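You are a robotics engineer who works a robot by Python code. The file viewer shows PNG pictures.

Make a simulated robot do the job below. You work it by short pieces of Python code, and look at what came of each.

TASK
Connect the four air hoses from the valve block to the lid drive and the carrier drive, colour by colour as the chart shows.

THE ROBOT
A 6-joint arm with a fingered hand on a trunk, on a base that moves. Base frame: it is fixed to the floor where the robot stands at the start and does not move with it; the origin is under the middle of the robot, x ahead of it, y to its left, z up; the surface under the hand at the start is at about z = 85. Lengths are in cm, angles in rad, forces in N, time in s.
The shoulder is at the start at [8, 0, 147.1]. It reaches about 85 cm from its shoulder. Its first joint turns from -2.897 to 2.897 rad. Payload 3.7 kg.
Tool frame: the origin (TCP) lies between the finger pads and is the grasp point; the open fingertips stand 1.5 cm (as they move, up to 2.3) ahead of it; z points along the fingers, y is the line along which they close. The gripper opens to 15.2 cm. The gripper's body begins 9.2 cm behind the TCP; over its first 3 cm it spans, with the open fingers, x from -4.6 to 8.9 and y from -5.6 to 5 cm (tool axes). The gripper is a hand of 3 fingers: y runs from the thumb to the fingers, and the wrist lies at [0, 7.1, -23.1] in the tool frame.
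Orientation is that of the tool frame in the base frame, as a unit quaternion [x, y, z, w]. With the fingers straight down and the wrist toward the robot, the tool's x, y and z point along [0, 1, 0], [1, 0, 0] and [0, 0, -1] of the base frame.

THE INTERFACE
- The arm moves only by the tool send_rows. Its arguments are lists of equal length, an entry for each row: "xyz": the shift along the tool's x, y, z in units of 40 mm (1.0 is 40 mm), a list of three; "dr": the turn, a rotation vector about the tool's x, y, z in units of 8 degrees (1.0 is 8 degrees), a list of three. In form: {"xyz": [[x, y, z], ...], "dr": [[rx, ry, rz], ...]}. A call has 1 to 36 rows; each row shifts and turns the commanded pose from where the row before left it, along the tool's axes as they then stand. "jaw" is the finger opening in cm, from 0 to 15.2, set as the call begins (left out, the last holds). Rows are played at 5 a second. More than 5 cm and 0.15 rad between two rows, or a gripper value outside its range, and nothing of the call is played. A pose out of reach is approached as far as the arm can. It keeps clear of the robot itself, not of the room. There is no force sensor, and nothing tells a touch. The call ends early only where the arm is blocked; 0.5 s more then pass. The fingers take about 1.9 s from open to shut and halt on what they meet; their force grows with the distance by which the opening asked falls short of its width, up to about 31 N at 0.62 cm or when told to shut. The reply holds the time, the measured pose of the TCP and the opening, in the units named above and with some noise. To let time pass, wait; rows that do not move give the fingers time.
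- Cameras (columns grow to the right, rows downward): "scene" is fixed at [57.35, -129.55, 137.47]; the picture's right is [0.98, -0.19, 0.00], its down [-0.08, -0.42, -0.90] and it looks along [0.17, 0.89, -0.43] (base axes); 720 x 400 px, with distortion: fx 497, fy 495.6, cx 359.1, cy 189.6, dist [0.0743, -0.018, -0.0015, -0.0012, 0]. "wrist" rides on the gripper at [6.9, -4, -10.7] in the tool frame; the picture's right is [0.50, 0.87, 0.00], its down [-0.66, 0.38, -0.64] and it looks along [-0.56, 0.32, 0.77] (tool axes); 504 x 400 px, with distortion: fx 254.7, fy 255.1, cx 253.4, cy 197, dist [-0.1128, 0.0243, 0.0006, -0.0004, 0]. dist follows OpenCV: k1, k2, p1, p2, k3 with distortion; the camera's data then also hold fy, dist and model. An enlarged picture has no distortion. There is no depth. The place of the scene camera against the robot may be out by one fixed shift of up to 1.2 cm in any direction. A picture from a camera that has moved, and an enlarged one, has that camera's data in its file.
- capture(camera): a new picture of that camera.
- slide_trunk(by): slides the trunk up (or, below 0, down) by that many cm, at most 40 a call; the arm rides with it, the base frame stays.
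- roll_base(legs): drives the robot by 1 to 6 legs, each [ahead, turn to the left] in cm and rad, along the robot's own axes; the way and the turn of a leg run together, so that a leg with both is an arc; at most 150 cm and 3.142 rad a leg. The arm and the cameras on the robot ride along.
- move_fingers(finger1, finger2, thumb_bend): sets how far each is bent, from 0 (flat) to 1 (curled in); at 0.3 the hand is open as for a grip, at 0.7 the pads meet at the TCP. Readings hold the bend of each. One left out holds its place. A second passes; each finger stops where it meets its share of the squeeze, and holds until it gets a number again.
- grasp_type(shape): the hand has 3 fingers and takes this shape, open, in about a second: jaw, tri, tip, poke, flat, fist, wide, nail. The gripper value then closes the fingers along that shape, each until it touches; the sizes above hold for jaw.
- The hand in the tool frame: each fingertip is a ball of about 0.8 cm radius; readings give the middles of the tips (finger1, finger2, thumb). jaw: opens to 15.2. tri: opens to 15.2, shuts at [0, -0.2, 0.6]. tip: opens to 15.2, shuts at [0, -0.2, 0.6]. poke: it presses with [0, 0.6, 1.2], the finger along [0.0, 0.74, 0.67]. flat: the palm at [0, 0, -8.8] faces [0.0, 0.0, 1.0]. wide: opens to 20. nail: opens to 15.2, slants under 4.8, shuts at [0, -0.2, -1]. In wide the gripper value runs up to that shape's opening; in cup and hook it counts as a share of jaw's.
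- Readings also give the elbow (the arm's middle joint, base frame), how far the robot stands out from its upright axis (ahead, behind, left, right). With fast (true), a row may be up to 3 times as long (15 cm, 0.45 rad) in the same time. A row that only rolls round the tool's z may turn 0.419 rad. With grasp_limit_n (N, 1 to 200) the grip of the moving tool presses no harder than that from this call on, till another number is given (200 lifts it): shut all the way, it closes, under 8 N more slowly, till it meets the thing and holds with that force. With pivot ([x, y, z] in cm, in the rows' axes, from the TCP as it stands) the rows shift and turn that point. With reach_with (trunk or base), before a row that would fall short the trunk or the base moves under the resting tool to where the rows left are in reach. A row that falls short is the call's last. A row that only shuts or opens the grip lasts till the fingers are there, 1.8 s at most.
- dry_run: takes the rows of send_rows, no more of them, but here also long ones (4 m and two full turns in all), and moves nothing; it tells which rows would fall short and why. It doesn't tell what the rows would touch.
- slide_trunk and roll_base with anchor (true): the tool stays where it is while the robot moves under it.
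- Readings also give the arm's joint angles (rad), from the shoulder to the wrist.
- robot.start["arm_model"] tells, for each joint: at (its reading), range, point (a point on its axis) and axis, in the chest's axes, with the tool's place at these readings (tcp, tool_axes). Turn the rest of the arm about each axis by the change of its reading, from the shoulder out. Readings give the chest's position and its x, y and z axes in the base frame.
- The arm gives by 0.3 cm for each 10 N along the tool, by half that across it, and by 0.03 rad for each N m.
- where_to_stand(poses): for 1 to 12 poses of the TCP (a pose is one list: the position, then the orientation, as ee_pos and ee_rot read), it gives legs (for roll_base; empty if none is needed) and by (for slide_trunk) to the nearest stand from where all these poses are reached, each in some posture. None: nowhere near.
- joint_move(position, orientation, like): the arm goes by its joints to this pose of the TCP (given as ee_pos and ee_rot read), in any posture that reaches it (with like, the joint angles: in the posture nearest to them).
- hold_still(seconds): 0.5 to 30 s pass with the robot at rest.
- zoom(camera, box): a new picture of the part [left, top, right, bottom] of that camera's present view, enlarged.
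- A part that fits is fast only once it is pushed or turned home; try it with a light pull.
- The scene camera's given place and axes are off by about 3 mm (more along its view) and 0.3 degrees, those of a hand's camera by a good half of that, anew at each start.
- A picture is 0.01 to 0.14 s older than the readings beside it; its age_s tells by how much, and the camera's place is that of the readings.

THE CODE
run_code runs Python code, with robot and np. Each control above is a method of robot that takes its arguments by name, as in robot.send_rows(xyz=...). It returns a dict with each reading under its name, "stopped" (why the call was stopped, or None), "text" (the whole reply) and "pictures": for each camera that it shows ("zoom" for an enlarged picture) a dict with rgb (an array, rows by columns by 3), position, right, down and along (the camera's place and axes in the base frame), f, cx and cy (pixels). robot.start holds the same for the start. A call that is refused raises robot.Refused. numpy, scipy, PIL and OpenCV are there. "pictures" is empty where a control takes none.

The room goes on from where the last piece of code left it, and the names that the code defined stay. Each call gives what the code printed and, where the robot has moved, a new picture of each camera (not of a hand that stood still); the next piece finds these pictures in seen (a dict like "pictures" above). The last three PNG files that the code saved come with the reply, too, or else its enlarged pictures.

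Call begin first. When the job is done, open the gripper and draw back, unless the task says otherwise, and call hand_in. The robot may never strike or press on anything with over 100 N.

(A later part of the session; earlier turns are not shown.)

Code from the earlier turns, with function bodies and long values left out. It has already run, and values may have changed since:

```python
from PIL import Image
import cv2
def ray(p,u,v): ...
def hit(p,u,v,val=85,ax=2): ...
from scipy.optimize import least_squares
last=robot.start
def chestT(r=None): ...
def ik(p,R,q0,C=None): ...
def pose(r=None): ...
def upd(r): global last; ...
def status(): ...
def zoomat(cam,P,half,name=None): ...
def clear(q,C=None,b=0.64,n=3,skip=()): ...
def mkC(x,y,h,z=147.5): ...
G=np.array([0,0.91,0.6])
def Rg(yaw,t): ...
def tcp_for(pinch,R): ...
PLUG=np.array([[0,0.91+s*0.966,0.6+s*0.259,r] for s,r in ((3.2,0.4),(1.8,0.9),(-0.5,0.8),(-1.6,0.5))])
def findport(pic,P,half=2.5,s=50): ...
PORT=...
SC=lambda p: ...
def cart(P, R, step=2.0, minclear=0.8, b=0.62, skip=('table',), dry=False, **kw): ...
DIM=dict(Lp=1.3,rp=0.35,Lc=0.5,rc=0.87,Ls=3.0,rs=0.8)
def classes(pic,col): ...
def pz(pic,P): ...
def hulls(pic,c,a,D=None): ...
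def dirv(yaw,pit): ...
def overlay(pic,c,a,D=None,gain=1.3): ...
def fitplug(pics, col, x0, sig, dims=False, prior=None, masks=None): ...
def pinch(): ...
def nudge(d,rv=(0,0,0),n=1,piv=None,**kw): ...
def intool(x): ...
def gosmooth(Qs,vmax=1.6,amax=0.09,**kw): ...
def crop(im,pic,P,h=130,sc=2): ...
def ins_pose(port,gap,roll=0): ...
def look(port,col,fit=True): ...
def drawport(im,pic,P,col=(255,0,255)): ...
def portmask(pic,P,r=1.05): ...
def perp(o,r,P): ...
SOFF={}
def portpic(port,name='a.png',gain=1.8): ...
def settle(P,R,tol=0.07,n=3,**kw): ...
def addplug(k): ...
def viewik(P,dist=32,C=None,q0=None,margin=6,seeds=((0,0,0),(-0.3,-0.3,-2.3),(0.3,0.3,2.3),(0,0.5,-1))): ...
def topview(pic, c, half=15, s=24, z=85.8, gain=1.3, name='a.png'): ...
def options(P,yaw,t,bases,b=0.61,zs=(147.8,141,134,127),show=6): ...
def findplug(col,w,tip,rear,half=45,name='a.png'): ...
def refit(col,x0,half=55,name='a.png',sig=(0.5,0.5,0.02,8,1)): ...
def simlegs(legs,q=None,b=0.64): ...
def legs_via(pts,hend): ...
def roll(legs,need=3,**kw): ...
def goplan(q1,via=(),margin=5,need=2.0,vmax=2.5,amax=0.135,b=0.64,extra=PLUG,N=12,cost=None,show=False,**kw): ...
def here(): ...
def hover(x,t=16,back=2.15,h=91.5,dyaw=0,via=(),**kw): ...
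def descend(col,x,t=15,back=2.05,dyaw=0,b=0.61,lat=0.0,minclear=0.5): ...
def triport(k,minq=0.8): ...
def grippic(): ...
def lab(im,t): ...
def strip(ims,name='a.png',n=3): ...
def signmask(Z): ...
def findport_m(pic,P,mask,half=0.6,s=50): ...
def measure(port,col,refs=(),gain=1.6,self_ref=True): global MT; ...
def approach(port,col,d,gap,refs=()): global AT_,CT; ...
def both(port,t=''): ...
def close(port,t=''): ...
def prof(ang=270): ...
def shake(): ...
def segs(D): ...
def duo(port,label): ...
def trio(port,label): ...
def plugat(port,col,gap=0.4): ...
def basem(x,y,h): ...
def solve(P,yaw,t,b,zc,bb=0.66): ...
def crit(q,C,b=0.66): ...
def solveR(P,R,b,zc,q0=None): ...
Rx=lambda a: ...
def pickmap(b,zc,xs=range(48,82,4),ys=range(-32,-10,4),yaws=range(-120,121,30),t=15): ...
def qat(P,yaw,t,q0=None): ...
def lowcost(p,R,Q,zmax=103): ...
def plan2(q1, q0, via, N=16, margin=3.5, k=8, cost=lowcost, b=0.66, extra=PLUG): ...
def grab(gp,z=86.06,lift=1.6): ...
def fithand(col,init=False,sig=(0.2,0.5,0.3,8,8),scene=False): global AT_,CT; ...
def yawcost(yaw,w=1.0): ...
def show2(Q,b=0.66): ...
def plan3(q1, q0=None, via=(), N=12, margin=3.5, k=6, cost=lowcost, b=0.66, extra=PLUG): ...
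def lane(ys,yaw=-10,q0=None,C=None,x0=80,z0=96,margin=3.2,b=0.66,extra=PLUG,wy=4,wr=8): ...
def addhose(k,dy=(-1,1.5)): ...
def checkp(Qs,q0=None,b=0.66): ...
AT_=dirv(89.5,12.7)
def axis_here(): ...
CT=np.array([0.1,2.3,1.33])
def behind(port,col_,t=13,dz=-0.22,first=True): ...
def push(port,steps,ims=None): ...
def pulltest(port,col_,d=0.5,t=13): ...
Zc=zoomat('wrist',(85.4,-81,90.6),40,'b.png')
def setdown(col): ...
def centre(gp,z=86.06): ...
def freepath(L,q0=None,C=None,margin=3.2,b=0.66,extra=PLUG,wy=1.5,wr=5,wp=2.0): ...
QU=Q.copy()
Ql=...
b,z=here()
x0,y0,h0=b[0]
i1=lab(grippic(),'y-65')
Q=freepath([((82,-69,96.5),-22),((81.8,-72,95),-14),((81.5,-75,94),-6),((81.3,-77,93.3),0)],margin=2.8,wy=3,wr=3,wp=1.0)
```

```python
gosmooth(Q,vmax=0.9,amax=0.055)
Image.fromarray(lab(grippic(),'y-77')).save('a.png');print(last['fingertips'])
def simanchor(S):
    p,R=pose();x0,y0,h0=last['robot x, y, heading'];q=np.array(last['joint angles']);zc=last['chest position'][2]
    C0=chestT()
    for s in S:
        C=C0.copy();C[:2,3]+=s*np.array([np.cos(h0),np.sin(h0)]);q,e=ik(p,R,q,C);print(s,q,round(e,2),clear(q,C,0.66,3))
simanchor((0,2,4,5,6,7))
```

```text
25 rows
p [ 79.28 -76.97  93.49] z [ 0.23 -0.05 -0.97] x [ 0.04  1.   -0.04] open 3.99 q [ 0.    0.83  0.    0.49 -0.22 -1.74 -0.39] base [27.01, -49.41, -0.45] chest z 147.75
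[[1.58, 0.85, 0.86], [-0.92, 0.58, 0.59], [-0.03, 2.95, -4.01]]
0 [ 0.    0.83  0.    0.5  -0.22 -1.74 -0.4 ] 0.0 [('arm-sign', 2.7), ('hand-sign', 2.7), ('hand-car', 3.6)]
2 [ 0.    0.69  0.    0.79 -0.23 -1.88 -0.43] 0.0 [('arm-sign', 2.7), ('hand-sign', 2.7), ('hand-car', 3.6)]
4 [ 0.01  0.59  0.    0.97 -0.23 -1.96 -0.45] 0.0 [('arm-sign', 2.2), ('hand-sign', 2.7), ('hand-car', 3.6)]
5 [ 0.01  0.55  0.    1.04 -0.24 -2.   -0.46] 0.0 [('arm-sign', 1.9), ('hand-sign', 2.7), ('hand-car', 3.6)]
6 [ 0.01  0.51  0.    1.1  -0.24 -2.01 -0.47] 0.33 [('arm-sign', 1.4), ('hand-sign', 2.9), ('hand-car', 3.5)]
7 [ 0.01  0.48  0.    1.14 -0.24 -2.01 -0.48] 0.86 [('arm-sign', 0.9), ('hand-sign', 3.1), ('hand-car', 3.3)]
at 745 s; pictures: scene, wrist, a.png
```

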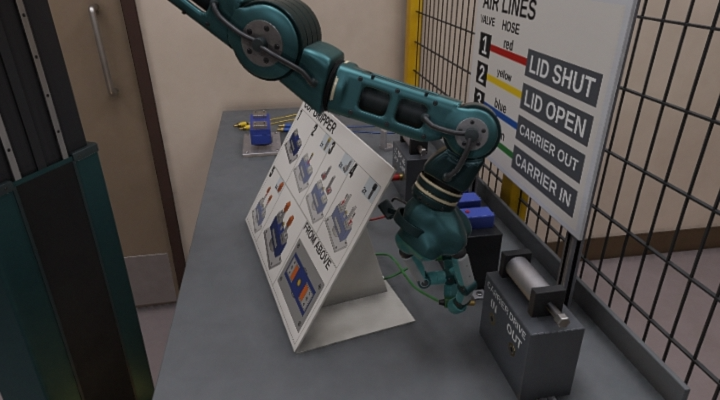

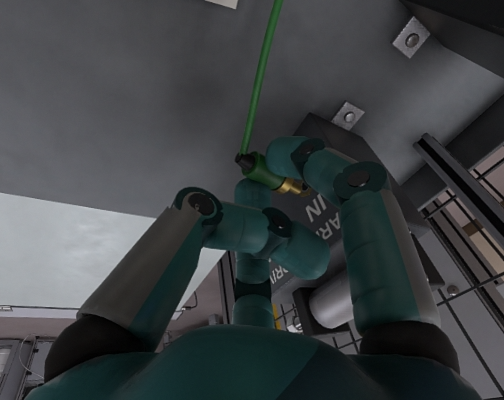

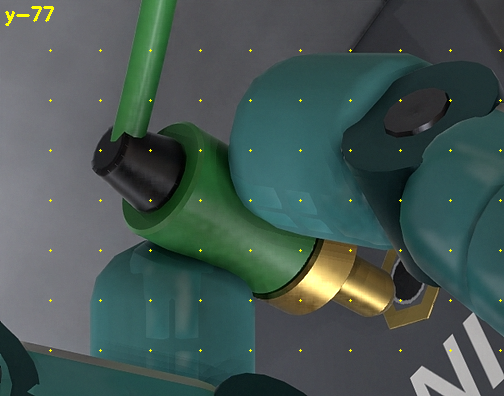

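```python
p0=pinch();upd(robot.roll_base(legs=[[4.0,0.0]],anchor=True));status();print(pinch()-p0,last['stopped'])
xh=fithand('green')
p_,R_=ins_pose('ci',1.3);P1=p_+R_@G+[0,0,0.8];print(P1)
cart(P1,R_,step=0.7,b=0.66,minclear=1.2)
simanchor((0,1,2,2.5,3))
```

```text
p [ 79.31 -76.98  93.44] z [ 0.23 -0.05 -0.97] x [ 0.04  1.   -0.04] open 4.0 q [ 0.    0.59  0.    0.96 -0.23 -1.97 -0.45] base [30.58, -50.97, -0.457] chest z 147.86
[ 0.03 -0.01 -0.05] None
in hand [-0.14  2.14  1.44 99.75 12.15] 346
tips [[1.58, 0.85, 0.86], [-0.92, 0.58, 0.59]]
[ 81.33 -78.29  92.01]
cart: worst ('hand-car', 2.2) ikerr 0.0 q [ 0.03  0.72  0.    0.68 -0.29 -1.78 -0.66]
  pinch [ 81.32 -78.32  92.19] ang err [-0.18 -0.19 -0.04]
0 [ 0.03  0.73  0.    0.67 -0.29 -1.78 -0.66] 0.0 [('hand-sign', 2.3), ('hand-car', 2.3), ('arm-sign', 3.3)]
1 [ 0.03  0.67  0.    0.78 -0.3  -1.84 -0.68] 0.0 [('hand-sign', 2.3), ('hand-car', 2.3), ('arm-sign', 2.6)]
2 [ 0.03  0.62  0.    0.88 -0.3  -1.88 -0.69] 0.0 [('arm-sign', 2.1), ('hand-sign', 2.3), ('hand-car', 2.3)]
2.5 [ 0.03  0.59  0.    0.92 -0.3  -1.9  -0.7 ] 0.0 [('arm-sign', 1.9), ('hand-sign', 2.3), ('hand-car', 2.3)]
3 [ 0.03  0.57  0.    0.96 -0.3  -1.92 -0.7 ] 0.0 [('arm-sign', 1.7), ('hand-sign', 2.3), ('hand-car', 2.3)]
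at 748 s; pictures: scene, wrist, a.png
```

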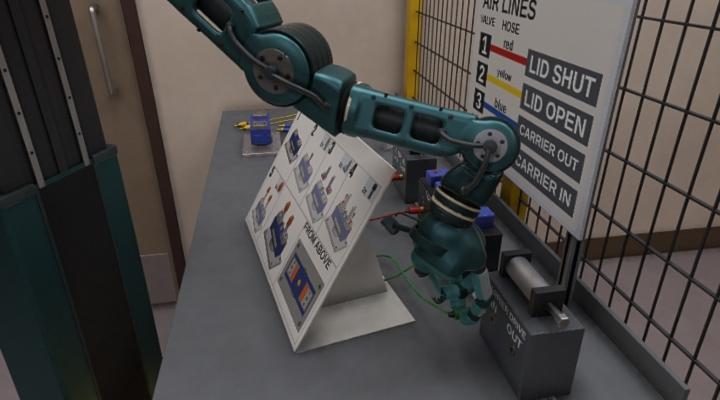

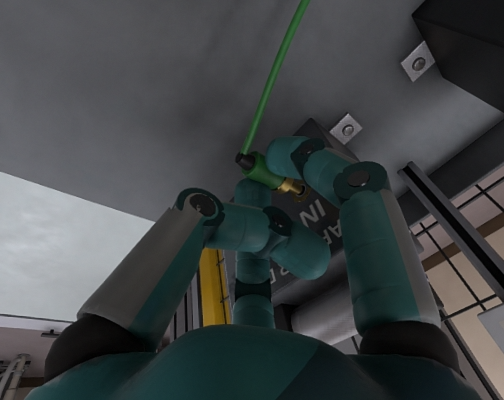

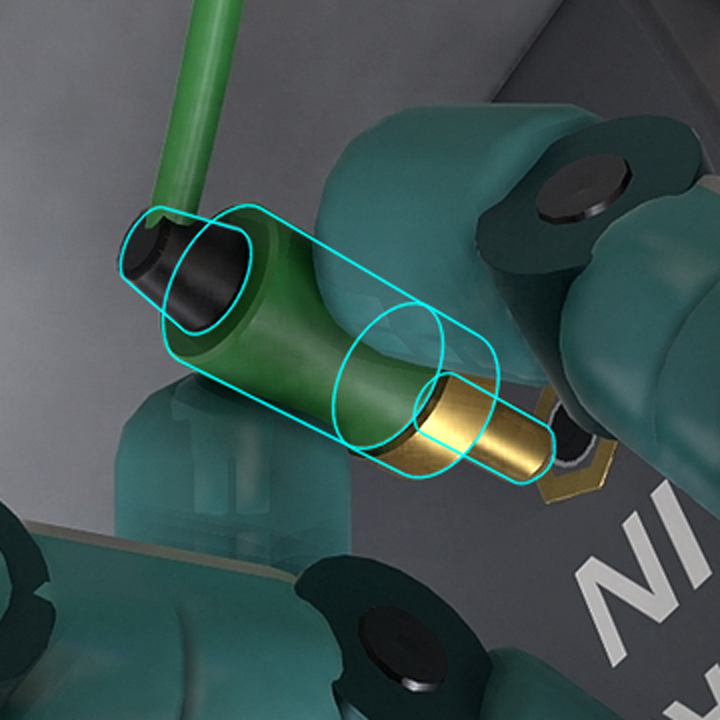

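```python
p0=pinch();upd(robot.roll_base(legs=[[2.8,0.0]],anchor=True));status();print(pinch()-p0,last['stopped'])
Zs=SC(zoomat('scene',(84,-79.5,90.6),33));Zw=zoomat('wrist',(85.4,-78.2,90.6),45)
for k in ('ci','co'):
    P=np.array(PORT[k]);print(k,'scene',findport(Zs,P,1.8),'Zc',findport(Zc,P,1.8))
a=np.ascontiguousarray(np.clip(Zs['rgb']*1.8,0,255).astype(np.uint8));drawport(a,Zs,np.array(PORT['ci']));drawport(a,Zs,np.array(PORT['co']))
b_=np.ascontiguousarray(np.clip(Zw['rgb']*1.5,0,255).astype(np.uint8));drawport(b_,Zw,np.array(PORT['ci']))
Image.fromarray(np.hstack([a[:396],b_[:396]])).save('a.png')
```

```text
p [ 80.28 -78.47  92.52] z [ 0.21  0.04 -0.98] x [-0.16  0.99  0.  ] open 4.01 q [ 0.03  0.58  0.    0.95 -0.3  -1.92 -0.7 ] base [33.0, -52.6, -0.457] chest z 147.72
[-0.04  0.02 -0.06] None
ci scene (array([ 85.4 , -77.99,  90.43]), 0.9266960024833679, 0.7465246319770813) Zc (array([ 85.4 , -78.49,  90.53]), 0.8826084733009338, 0.6934509873390198)
co scene (array([ 85.4 , -83.99,  90.41]), 0.9118509888648987, 0.7990755438804626) Zc (array([ 85.4 , -84.47,  90.53]), 0.8875373005867004, 0.637550413608551)
at 750 s; pictures: scene, wrist, a.png
```

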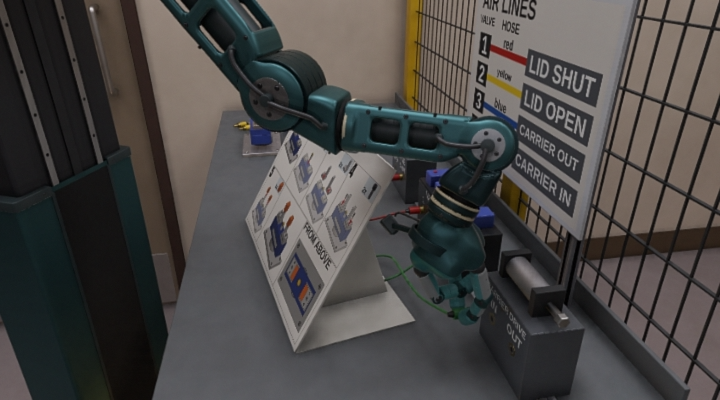

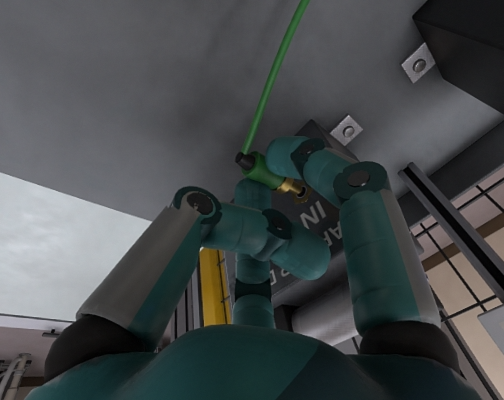

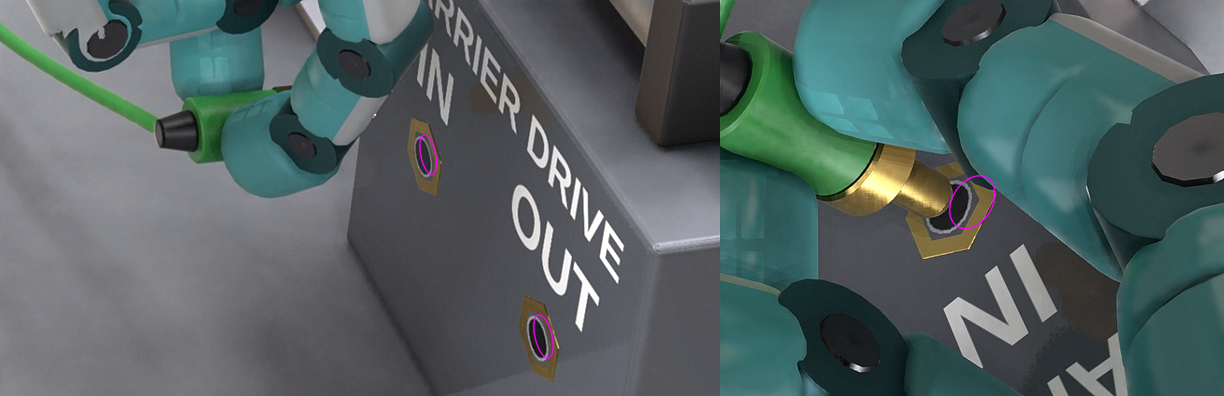

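```python
for k in ('ci','co'):
    P=np.array(PORT[k]);Ps,_,_=findport(Zs,P,1.8);o,r=ray(Zs,*pz(Zs,Ps));SOFF[k]=-perp(o,r,P)
print(SOFF)
d,xf=measure('ci','green')
```

```text
{'v1': array([-0.08,  0.01, -0.03]), 'ls': array([-0.13,  0.  , -0.08]), 'v4': array([-0.08, -0.03, -0.09]), 'ci': array([-0.1 ,  0.01, -0.05]), 'co': array([-0.11,  0.02, -0.05])}
  self [ 0.   -0.38 -0.26] visible 0.56 q 0.89
cam off [0.17 0.26 0.06] | yaw,pitch [ 0.7  -0.02] 
TIP - PORT [-1.49  0.64  1.23] collar - port [-2.87  0.63  1.23] | in tool [0.28 1.96 1.13] [-0.15  0.97  0.21] pinch [ 81.28 -78.3   92.12] j4 0.951
at 750 s; pictures: a.png
```

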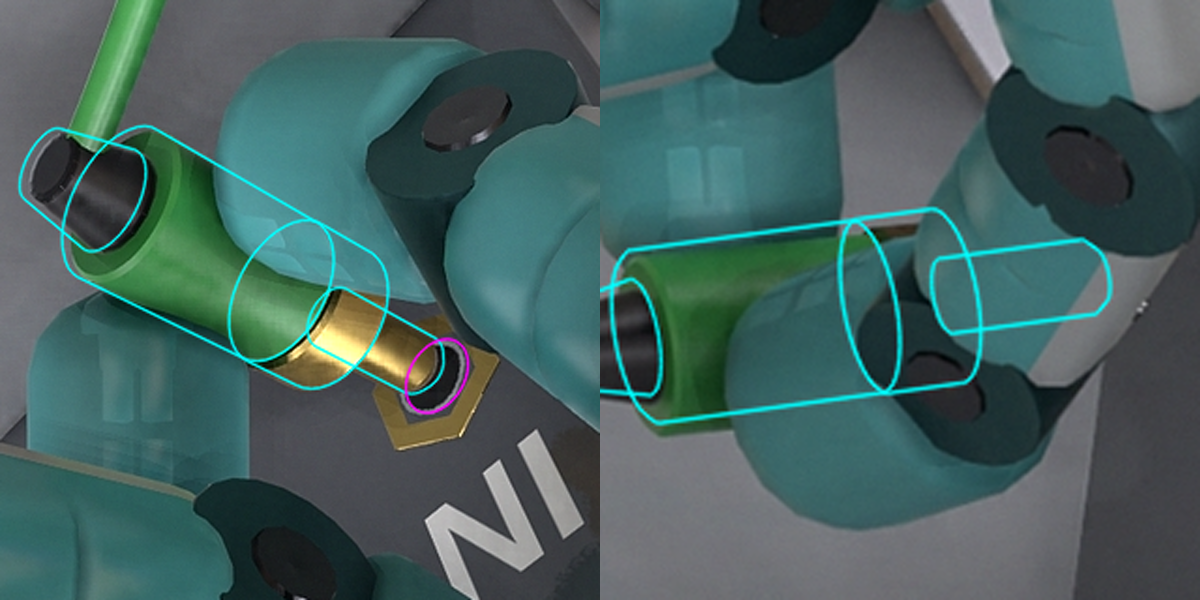

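```python
P=np.array(PORT['ci']);Zw,Zs=look('ci','green');Zs['position']=Zs['position']-SOFF['ci']
p,R_=pose();c=p+R_@CT;a=R_@AT_;x0=np.r_[c,np.degrees(np.arctan2(a[1],a[0])),np.degrees(np.arcsin(a[2]))];print(x0)
xs,cs=fitplug([Zs],'green',x0,(0.3,0.3,0.3,0.1,0.1));print(xs,cs)
br,co,w_=classes(Zs,'green');vis=(np.dstack([br,co,1-w_])*255).astype(np.uint8)
ims=[overlay(Zs,x0[:3],dirv(x0[3],x0[4]),gain=1.8),overlay(Zs,xs[:3],dirv(xs[3],xs[4]),gain=1.8),vis]
Image.fromarray(np.hstack([cv2.resize(crop(np.ascontiguousarray(i),Zs,xs[:3]-1.2*a,125,1),(500,500),interpolation=cv2.INTER_CUBIC) for i in ims])).save('a.png')
```

```text
[ 82.66 -78.21  91.56  -0.06  -0.28]
[ 82.88 -76.86  91.15   0.12  -0.16] 204.76634335306028
at 750 s; pictures: a.png
```

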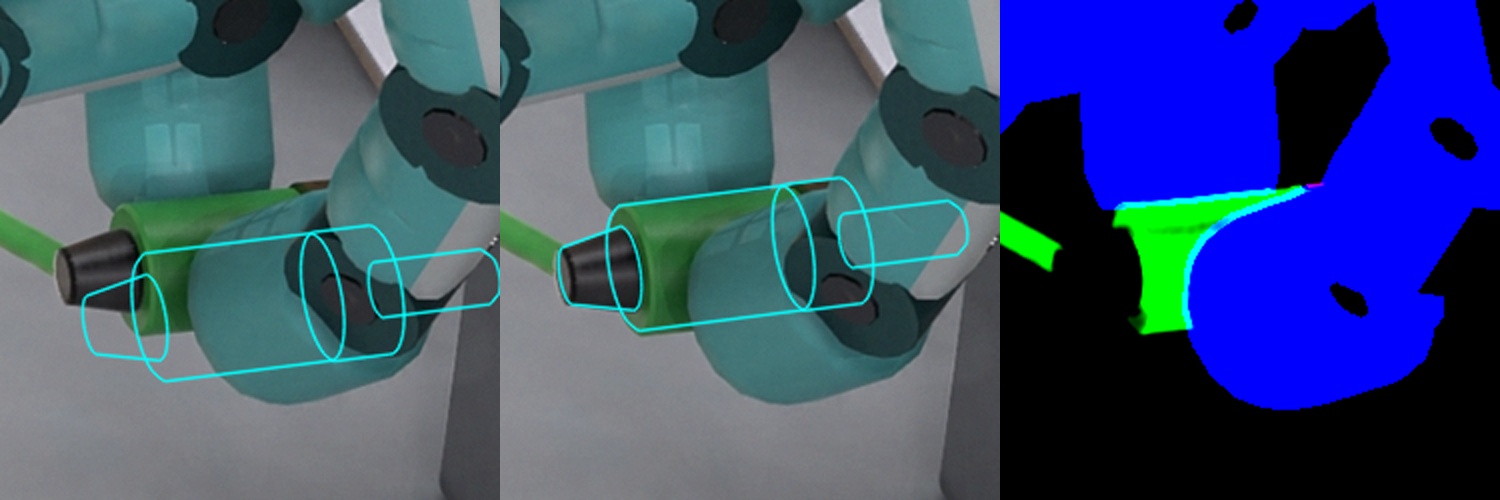

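```python
def measure2(port,col,refs=(),gain=1.6,s_ref=-2.75,scene=True):
    P=np.array(PORT[port]);Zw,Zs=look(port,col);Zs['position']=Zs['position']-SOFF[port];RR=[]
    for k in refs:
        Pk=np.array(PORT[k]);Zk=zoomat('wrist',Pk,34);Pw,a,b=findport(Zk,Pk,1.8);print('  ref',k,Pw-Pk,round(a,2),round(b,2))
        if a>0.7:RR.append((ray(Zk,*pz(Zk,Pw)),Pk,0.1))
    p,R_=pose();c=p+R_@CT;a=R_@AT_;x0=np.r_[c,np.degrees(np.arctan2(a[1],a[0])),np.degrees(np.arcsin(a[2]))]
    mw=portmask(Zw,P-OFF);xw,cw=fitplug([Zw],col,x0,(0.2,0.2,0.2,3,0.6),masks=[mw]);a=dirv(xw[3],xw[4])
    ms=portmask(Zs,P,0.95)*signmask(Zs);ms[:,int(pz(Zs,P)[0]):]=0
    xs,cs=fitplug([Zs],col,np.r_[xw[:3]+OFF,xw[3:]],(0.15,0.15,0.15,0.1,0.1),masks=[ms])
    m=np.ones(mw.shape,np.uint8)
    for _,h,k in hulls(Zw,xw[:3],a):cv2.fillConvexPoly(m,h,0,cv2.LINE_8,4)
    m=cv2.erode(m,np.ones((7,7),np.uint8))*classes(Zw,col)[2]
    Pw,vis,q=findport_m(Zw,P,m);print('  self',Pw-P,'visible',round(vis,2),'q',round(q,2))
    if vis>0.22 and q>0.6:RR.append((ray(Zw,*pz(Zw,Pw)),P,0.03))
    rw=ray(Zw,*pz(Zw,xw[:3]+0.3*a));rs=ray(Zs,*pz(Zs,xs[:3]+s_ref*dirv(xs[3],xs[4])))
    def res(y):
        out=[perp(rw[0]+y[3:],rw[1],y[:3]+0.3*a)/0.03,perp(*rs,y[:3]+s_ref*a)/(0.05 if scene else 5),(y[3:]-OFF)/0.2,(y[:3]-y[3:]-xw[:3])/0.15]
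        for (o,r),Pk,sg in RR:out.append(perp(o+y[3:],r,Pk)/sg)
        return np.concatenate(out)
    s=least_squares(res,np.r_[xw[:3],OFF]);y=s.x;xf=np.r_[y[:3],xw[3:]];tip=y[:3]+a*DIM['Lp'];xt=xf.copy();xt[:3]-=y[3:]
    print('cam off',y[3:],'cost',round(s.cost,1),round(cw),round(cs),'| yaw,pitch',xf[3:],'\nTIP - PORT',tip-P,'| in tool',*intool(xt),'wrist only',intool(xw)[0],'pinch',pinch(),'j4',last['joint angles'][3])
    Zw=dict(Zw);Zw['position']=Zw['position']+y[3:];ims=[]
    for Z in (Zw,Zs):
        im=overlay(Z,xf[:3],a,gain=gain);drawport(im,Z,P);ims.append(cv2.resize(crop(im,Z,xf[:3]-0.6*a,160,1),(600,600),interpolation=cv2.INTER_CUBIC))
    Image.fromarray(np.hstack(ims)).save('a.png')
    global MT,OFFM;MT=intool(xt);OFFM=y[3:].copy()
    return tip-P,xf
def approach2(port,col,d,gap,refs=(),**kw):
    global CT,AT_,OFF
    CT,AT_=MT;OFF=OFFM.copy();nudge((-gap-d[0],-d[1],-d[2]),n=2,piv=CT+AT_*DIM['Lp']);return measure2(port,col,refs,**kw)
OFF=np.array([0.0,0.35,0.15])
d,xf=measure2('ci','green')
```

```text
self [ 0.   -0.38 -0.26] visible 0.56 q 0.89
cam off [-0.05  0.4   0.29] cost 0.6 124 193 | yaw,pitch [0.48 0.47] 
TIP - PORT [-1.44  0.62  1.19] | in tool [0.08 2.14 1.45] [-0.16  0.97  0.2 ] wrist only [0.05 2.17 1.5 ] pinch [ 81.28 -78.3   92.12] j4 0.951
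at 750 s; pictures: a.png
```

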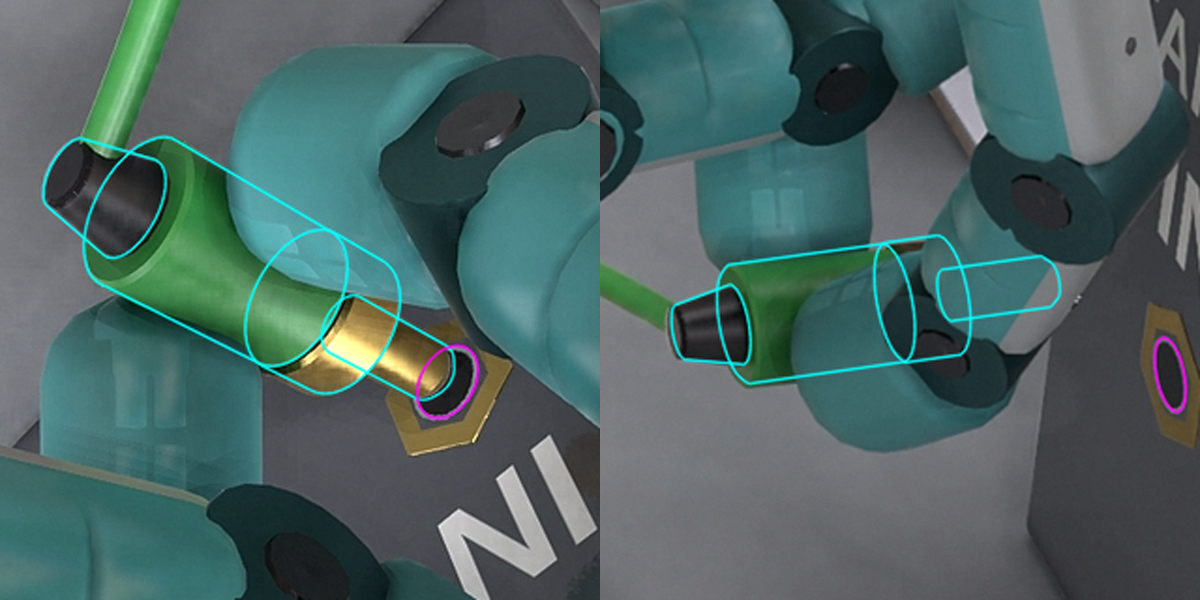

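```python
d,xf=approach2('ci','green',d,0.65);print(clear(np.array(last['joint angles']),None,0.66,3))
```

```text
self [ 0.   -0.3  -0.16] visible 0.5 q 0.94
cam off [-0.12  0.35  0.26] cost 0.5 166 121 | yaw,pitch [0.61 0.72] 
TIP - PORT [-0.54 -0.09 -0.03] | in tool [0.03 2.35 1.55] [-0.15  0.97  0.2 ] wrist only [0.03 2.36 1.54] pinch [ 82.01 -78.95  90.97] j4 0.791
[('hand-car', 1.3), ('arm-sign', 1.8), ('hand-carc', 3.0)]
at 751 s; pictures: scene, wrist, a.png
```

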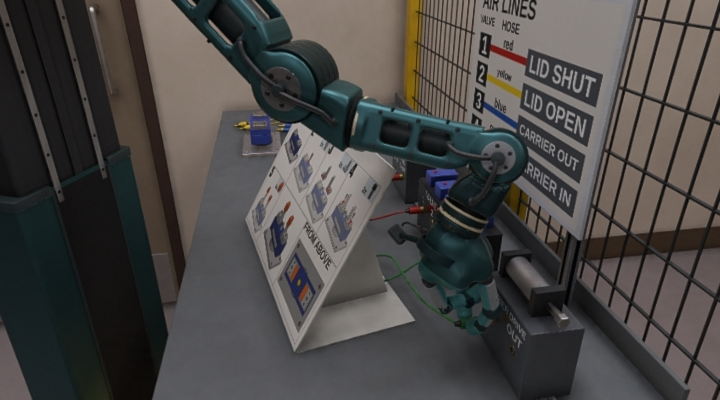

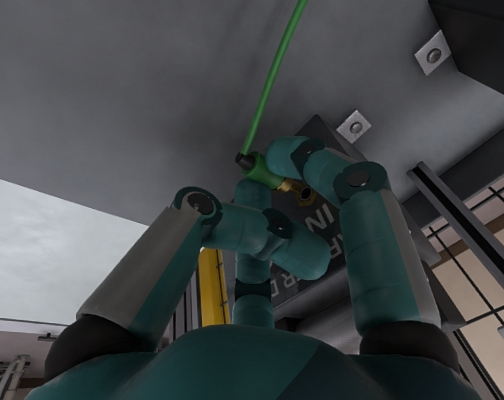

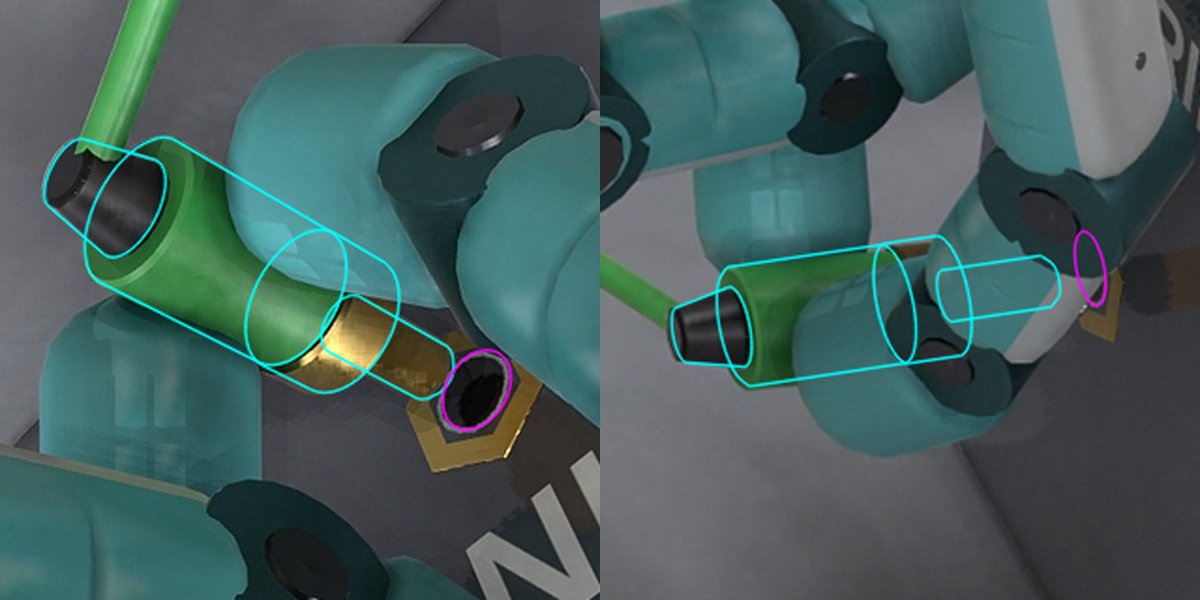

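```python
CT,AT_=MT;OFF=OFFM.copy();nudge((0,0,0),(0,-1.5,-2.5),n=2,piv=CT+AT_*DIM['Lp'])
d,xf=approach2('ci','green',d,0.2);print(clear(np.array(last['joint angles']),None,0.66,3))
```

```text
self [ 0.   -0.42 -0.34] visible 0.59 q 0.94
cam off [-0.02  0.42  0.35] cost 0.3 172 149 | yaw,pitch [-1.5   2.49] 
TIP - PORT [-0.18  0.07 -0.04] | in tool [0.05 2.06 1.63] [-0.15  0.97  0.19] wrist only [0.05 2.06 1.63] pinch [ 82.51 -78.73  90.95] j4 0.817
[('hand-car', 1.2), ('arm-sign', 1.5), ('hand-carc', 2.9)]
at 752 s; pictures: scene, wrist, a.png
```

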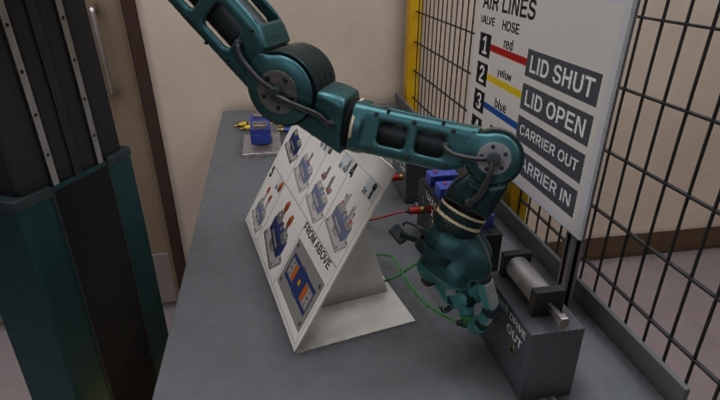

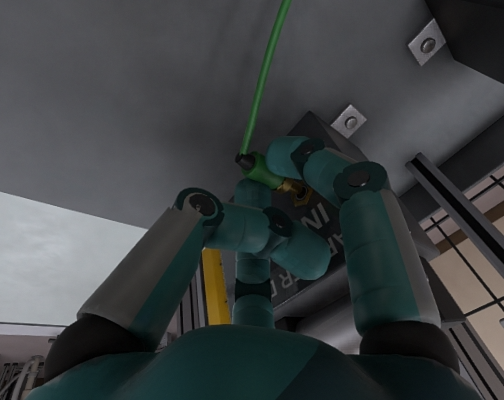

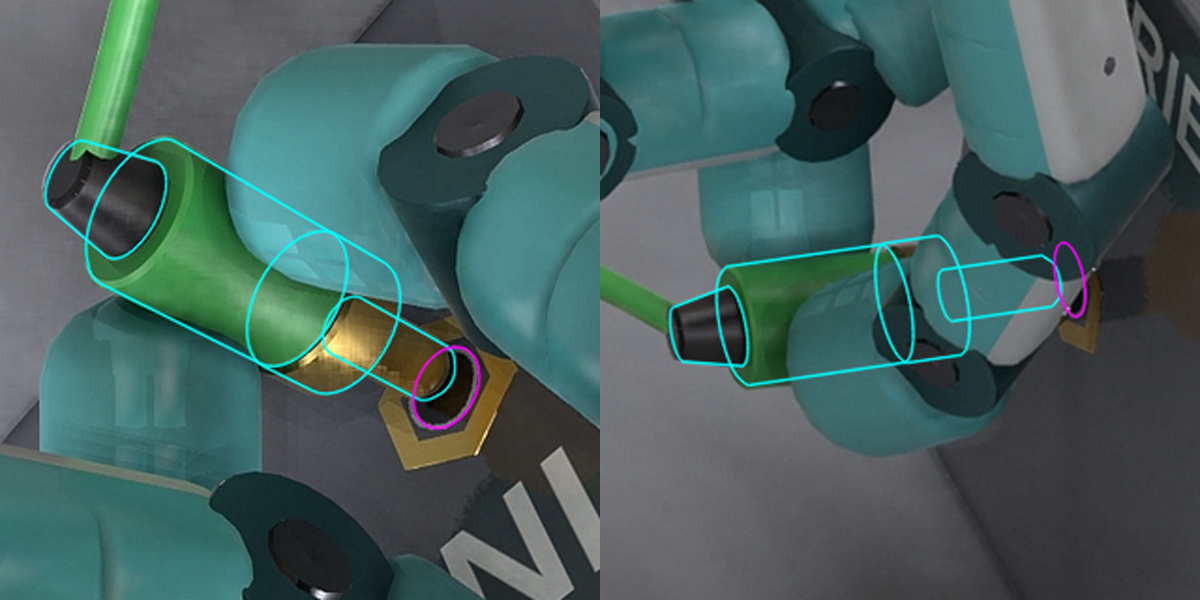

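```python
def trio(port,label):
    P=np.array(PORT[port]);a=lab(grippic(),label);b,_=portpic(port,None)
    b=cv2.resize(b[190:590,200:700] if port[0]=='l' else b[110:670,40:740],(495,396),interpolation=cv2.INTER_AREA)
    return np.hstack([a,b])
def advance(port,steps,first=(0,0)):
    ims=[]
    for i,s in enumerate(steps):
        nudge((s,*(first if i==0 else (0,0))),n=2);print('adv',s,pinch(),last['fingertips'][:2],last['chest position'],clear(np.array(last['joint angles']),None,0.66,1));ims.append(trio(port,'+%.2f'%s))
    strip(ims,n=1)
print(last['chest position'])
advance('ci',(0.6,0.5),(-0.07,0.04))
```

```text
[33.11, -52.49, 147.66]
adv 0.6 [ 82.63 -78.79  90.92] [[1.58, 0.85, 0.86], [-0.92, 0.58, 0.59]] [32.8, -52.47, 147.69] [('hand-car', 1.1)]
adv 0.5 [ 82.83 -78.79  90.88] [[1.58, 0.85, 0.86], [-0.92, 0.58, 0.59]] [32.56, -52.34, 147.69] [('hand-car', 1.1)]
at 754 s; pictures: scene, wrist, a.png
```

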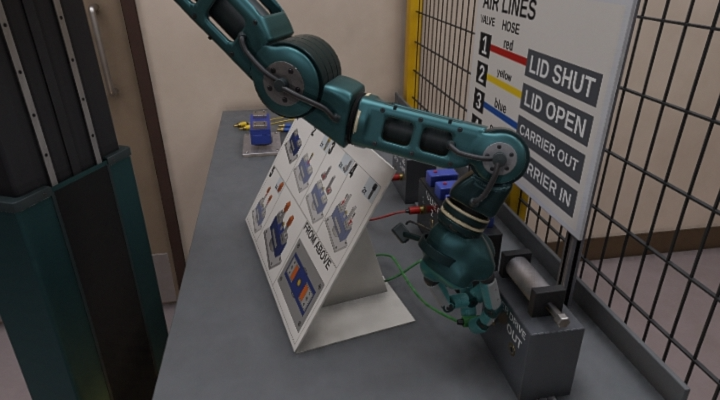

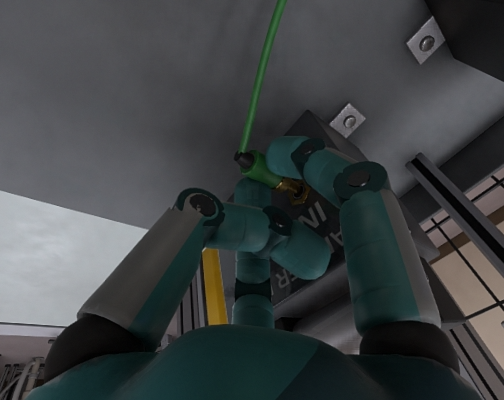

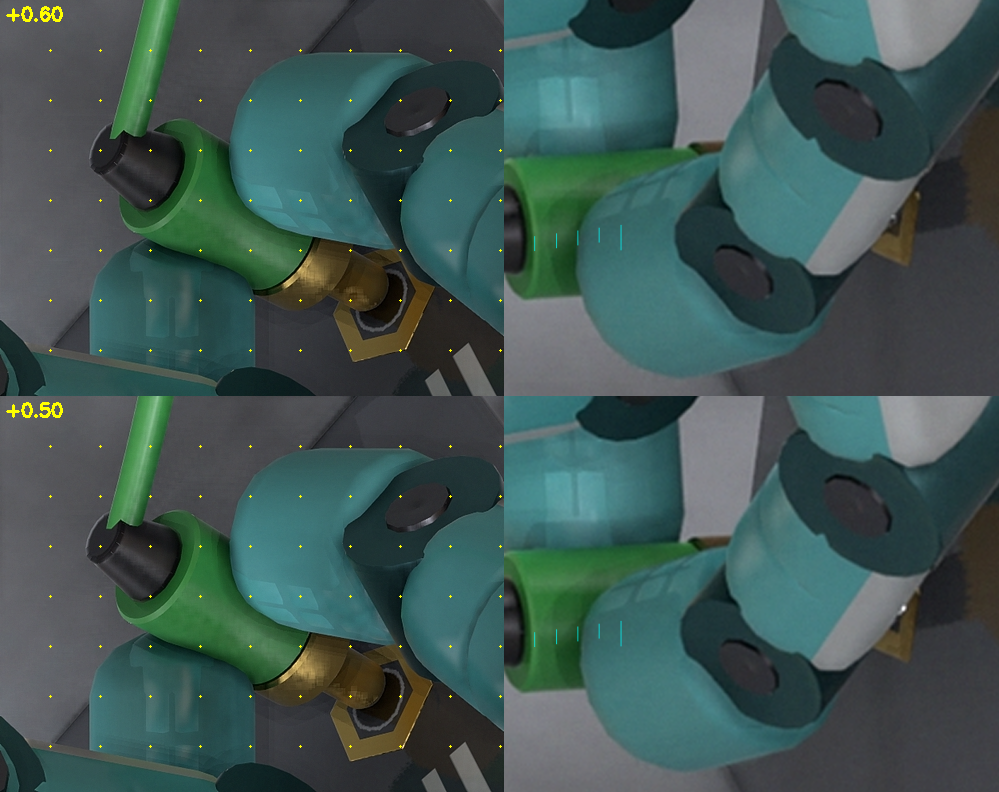

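```python
P=np.array(PORT['ci']);Zk=zoomat('wrist',P-[1.2,0,0],42);pr=pose();pk=pinch()
nudge((-1.25,0,0),n=3);print(pinch(),last['chest position'])
p,R_=pr;c=p+R_@CT;a=R_@AT_;x0=np.r_[c,np.degrees(np.arctan2(a[1],a[0])),np.degrees(np.arcsin(a[2]))]
xw,cw=fitplug([Zk],'green',x0,(0.2,0.2,0.2,4,3),masks=[portmask(Zk,P-OFF)]);a=dirv(xw[3],xw[4])
m=np.ones(Zk['rgb'].shape[:2],np.uint8)
for _,h,k in hulls(Zk,xw[:3],a):cv2.fillConvexPoly(m,h,0,cv2.LINE_8,4)
m=cv2.erode(m,np.ones((7,7),np.uint8))*classes(Zk,'green')[2];Pw,vis,q=findport_m(Zk,P,m)
tip=xw[:3]+a*DIM['Lp'];th=hit(Zk,*pz(Zk,tip),85.4,0)
print(xw,cw,'tip',tip,'port',Pw,vis,q,'tip on face - port',th-Pw)
im=overlay(Zk,xw[:3],a,gain=2);drawport(im,Zk,Pw)
Image.fromarray(cv2.resize(np.hstack([im,np.clip(Zk['rgb']*2.2,0,255).astype(np.uint8)]),None,fx=1.5,fy=1.5,interpolation=cv2.INTER_CUBIC)).save('a.png')
```

```text
[ 82.25 -78.63  90.96] [32.95, -52.5, 147.77]
[ 84.02 -78.53  90.24  -3.14   0.47] 138.4079476385462 tip [ 85.41 -78.61  90.25] port [ 85.4 -78.6  90.4] 0.6461548 0.93351686 tip on face - port [ 0.   -0.   -0.14]
at 755 s; pictures: scene, wrist, a.png
```

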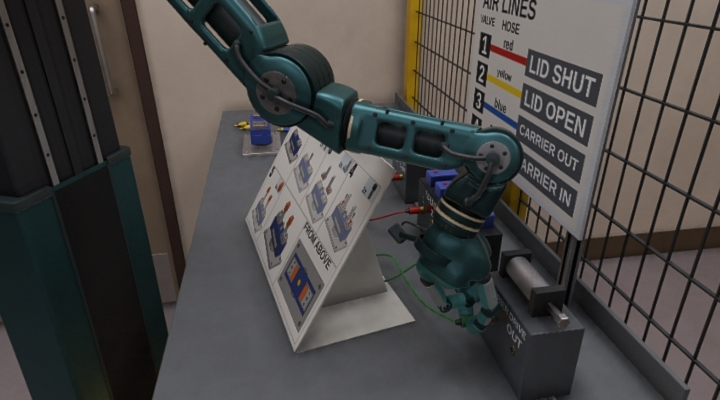

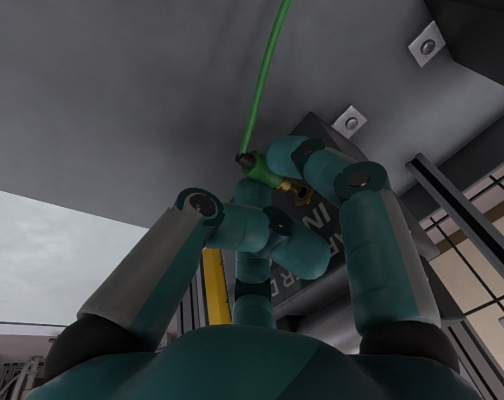

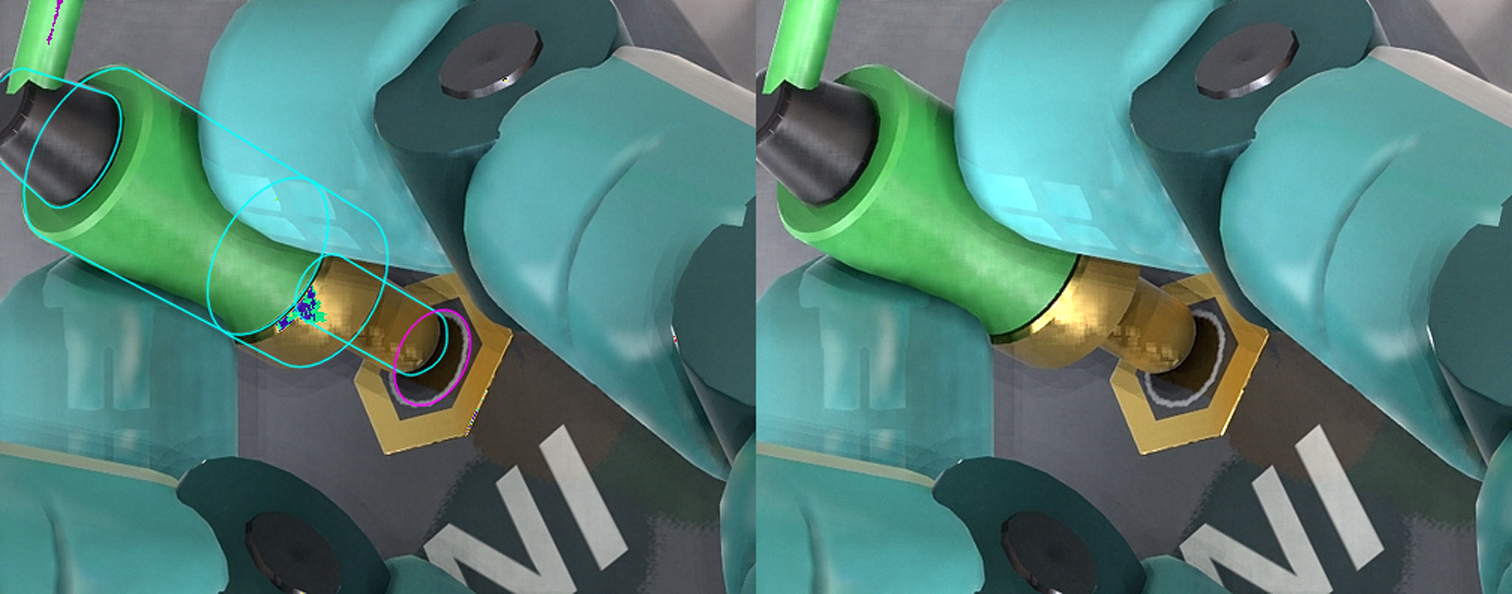

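```python
CT,AT_=R_.T@(xw[:3]-p),R_.T@a
d,xf=measure2('ci','green')
d,xf=approach2('ci','green',d-[0,0,0.17],0.2)
```

```text
self [ 0.   -0.48 -0.54] visible 0.58 q 0.94
cam off [0.16 0.4  0.4 ] cost 1.4 201 219 | yaw,pitch [-2.54  1.54] 
TIP - PORT [-0.36  0.05 -0.01] | in tool [-0.01  1.96  1.62] [-0.17  0.96  0.21] wrist only [0.01 1.94 1.59] pinch [ 82.25 -78.63  90.96] j4 0.838
  self [ 0.   -0.36 -0.18] visible 0.51 q 0.95
cam off [-0.07  0.4   0.25] cost 1.0 159 161 | yaw,pitch [-1.84  2.02] 
TIP - PORT [-0.27  0.03  0.15] | in tool [0.05 2.19 1.42] [-0.16  0.97  0.2 ] wrist only [0.04 2.2  1.44] pinch [ 82.4  -78.74  91.01] j4 0.833
at 756 s; pictures: scene, wrist, a.png
```

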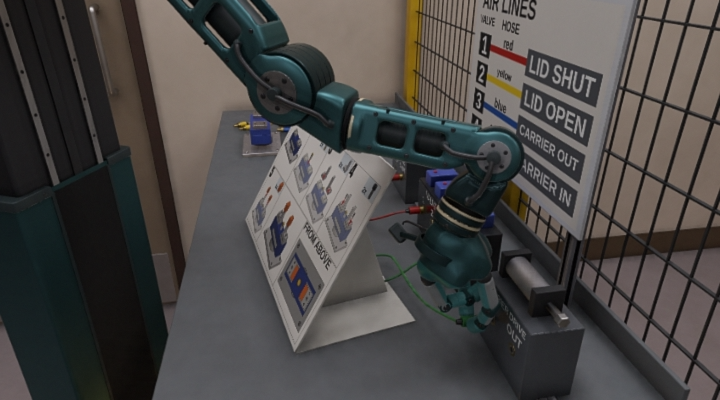

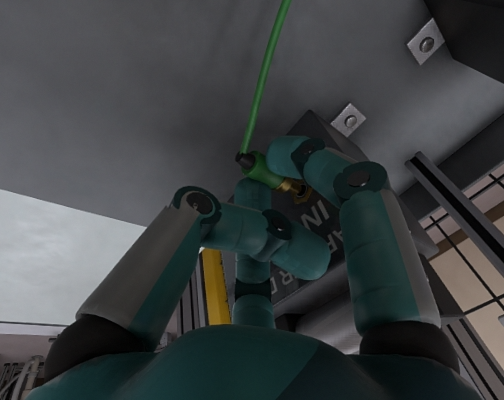

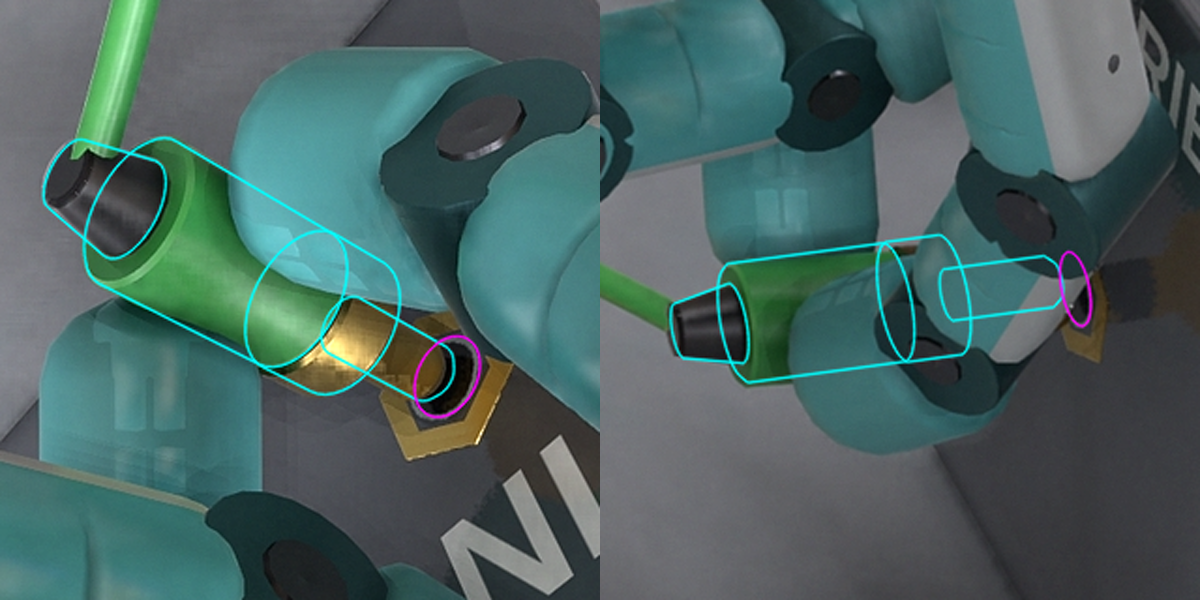

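```python
print(last['chest position']);advance('ci',(0.6,),(-0.02,0.06))
```

```text
[32.98, -52.49, 147.77]
adv 0.6 [ 82.97 -78.71  91.24] [[1.54, 0.89, 0.85], [-0.92, 0.58, 0.59]] [32.95, -52.45, 147.77] [('hand-car', 0.9)]
at 756 s; pictures: scene, wrist, a.png
```

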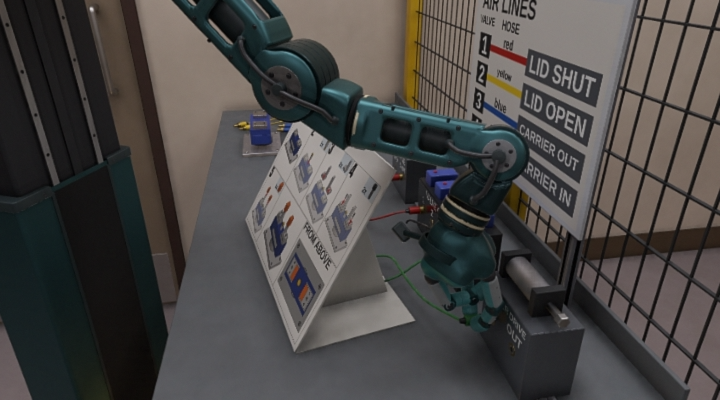

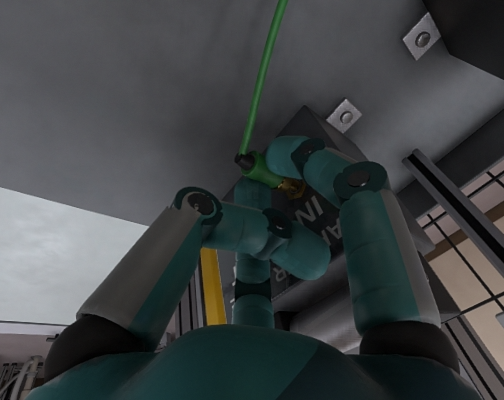

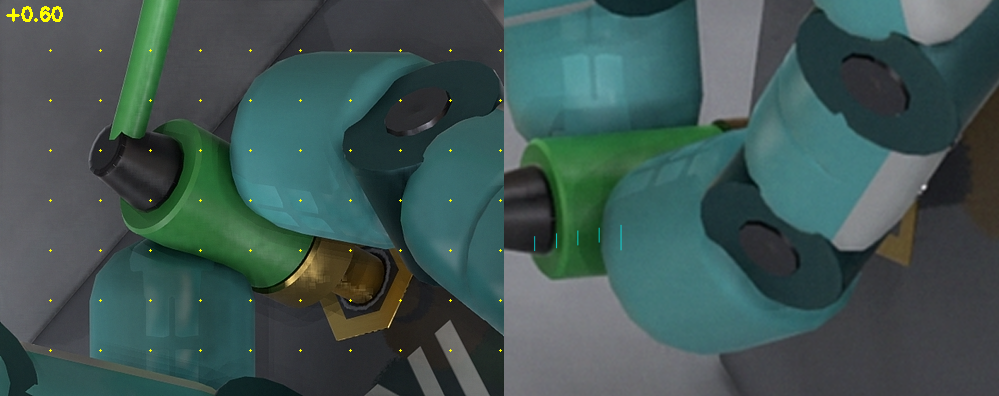

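```python
advance('ci',(0.45,0.35),(0,-0.05))
```

```text
adv 0.45 [ 83.15 -78.83  91.23] [[1.54, 0.89, 0.85], [-0.92, 0.58, 0.59]] [32.84, -52.37, 147.7] [('hand-car', 0.6)]
adv 0.35 [ 83.51 -78.73  91.16] [[1.54, 0.89, 0.85], [-0.92, 0.58, 0.59]] [32.79, -52.38, 147.7] [('hand-car', 0.3)]
at 758 s; pictures: scene, wrist, a.png
```

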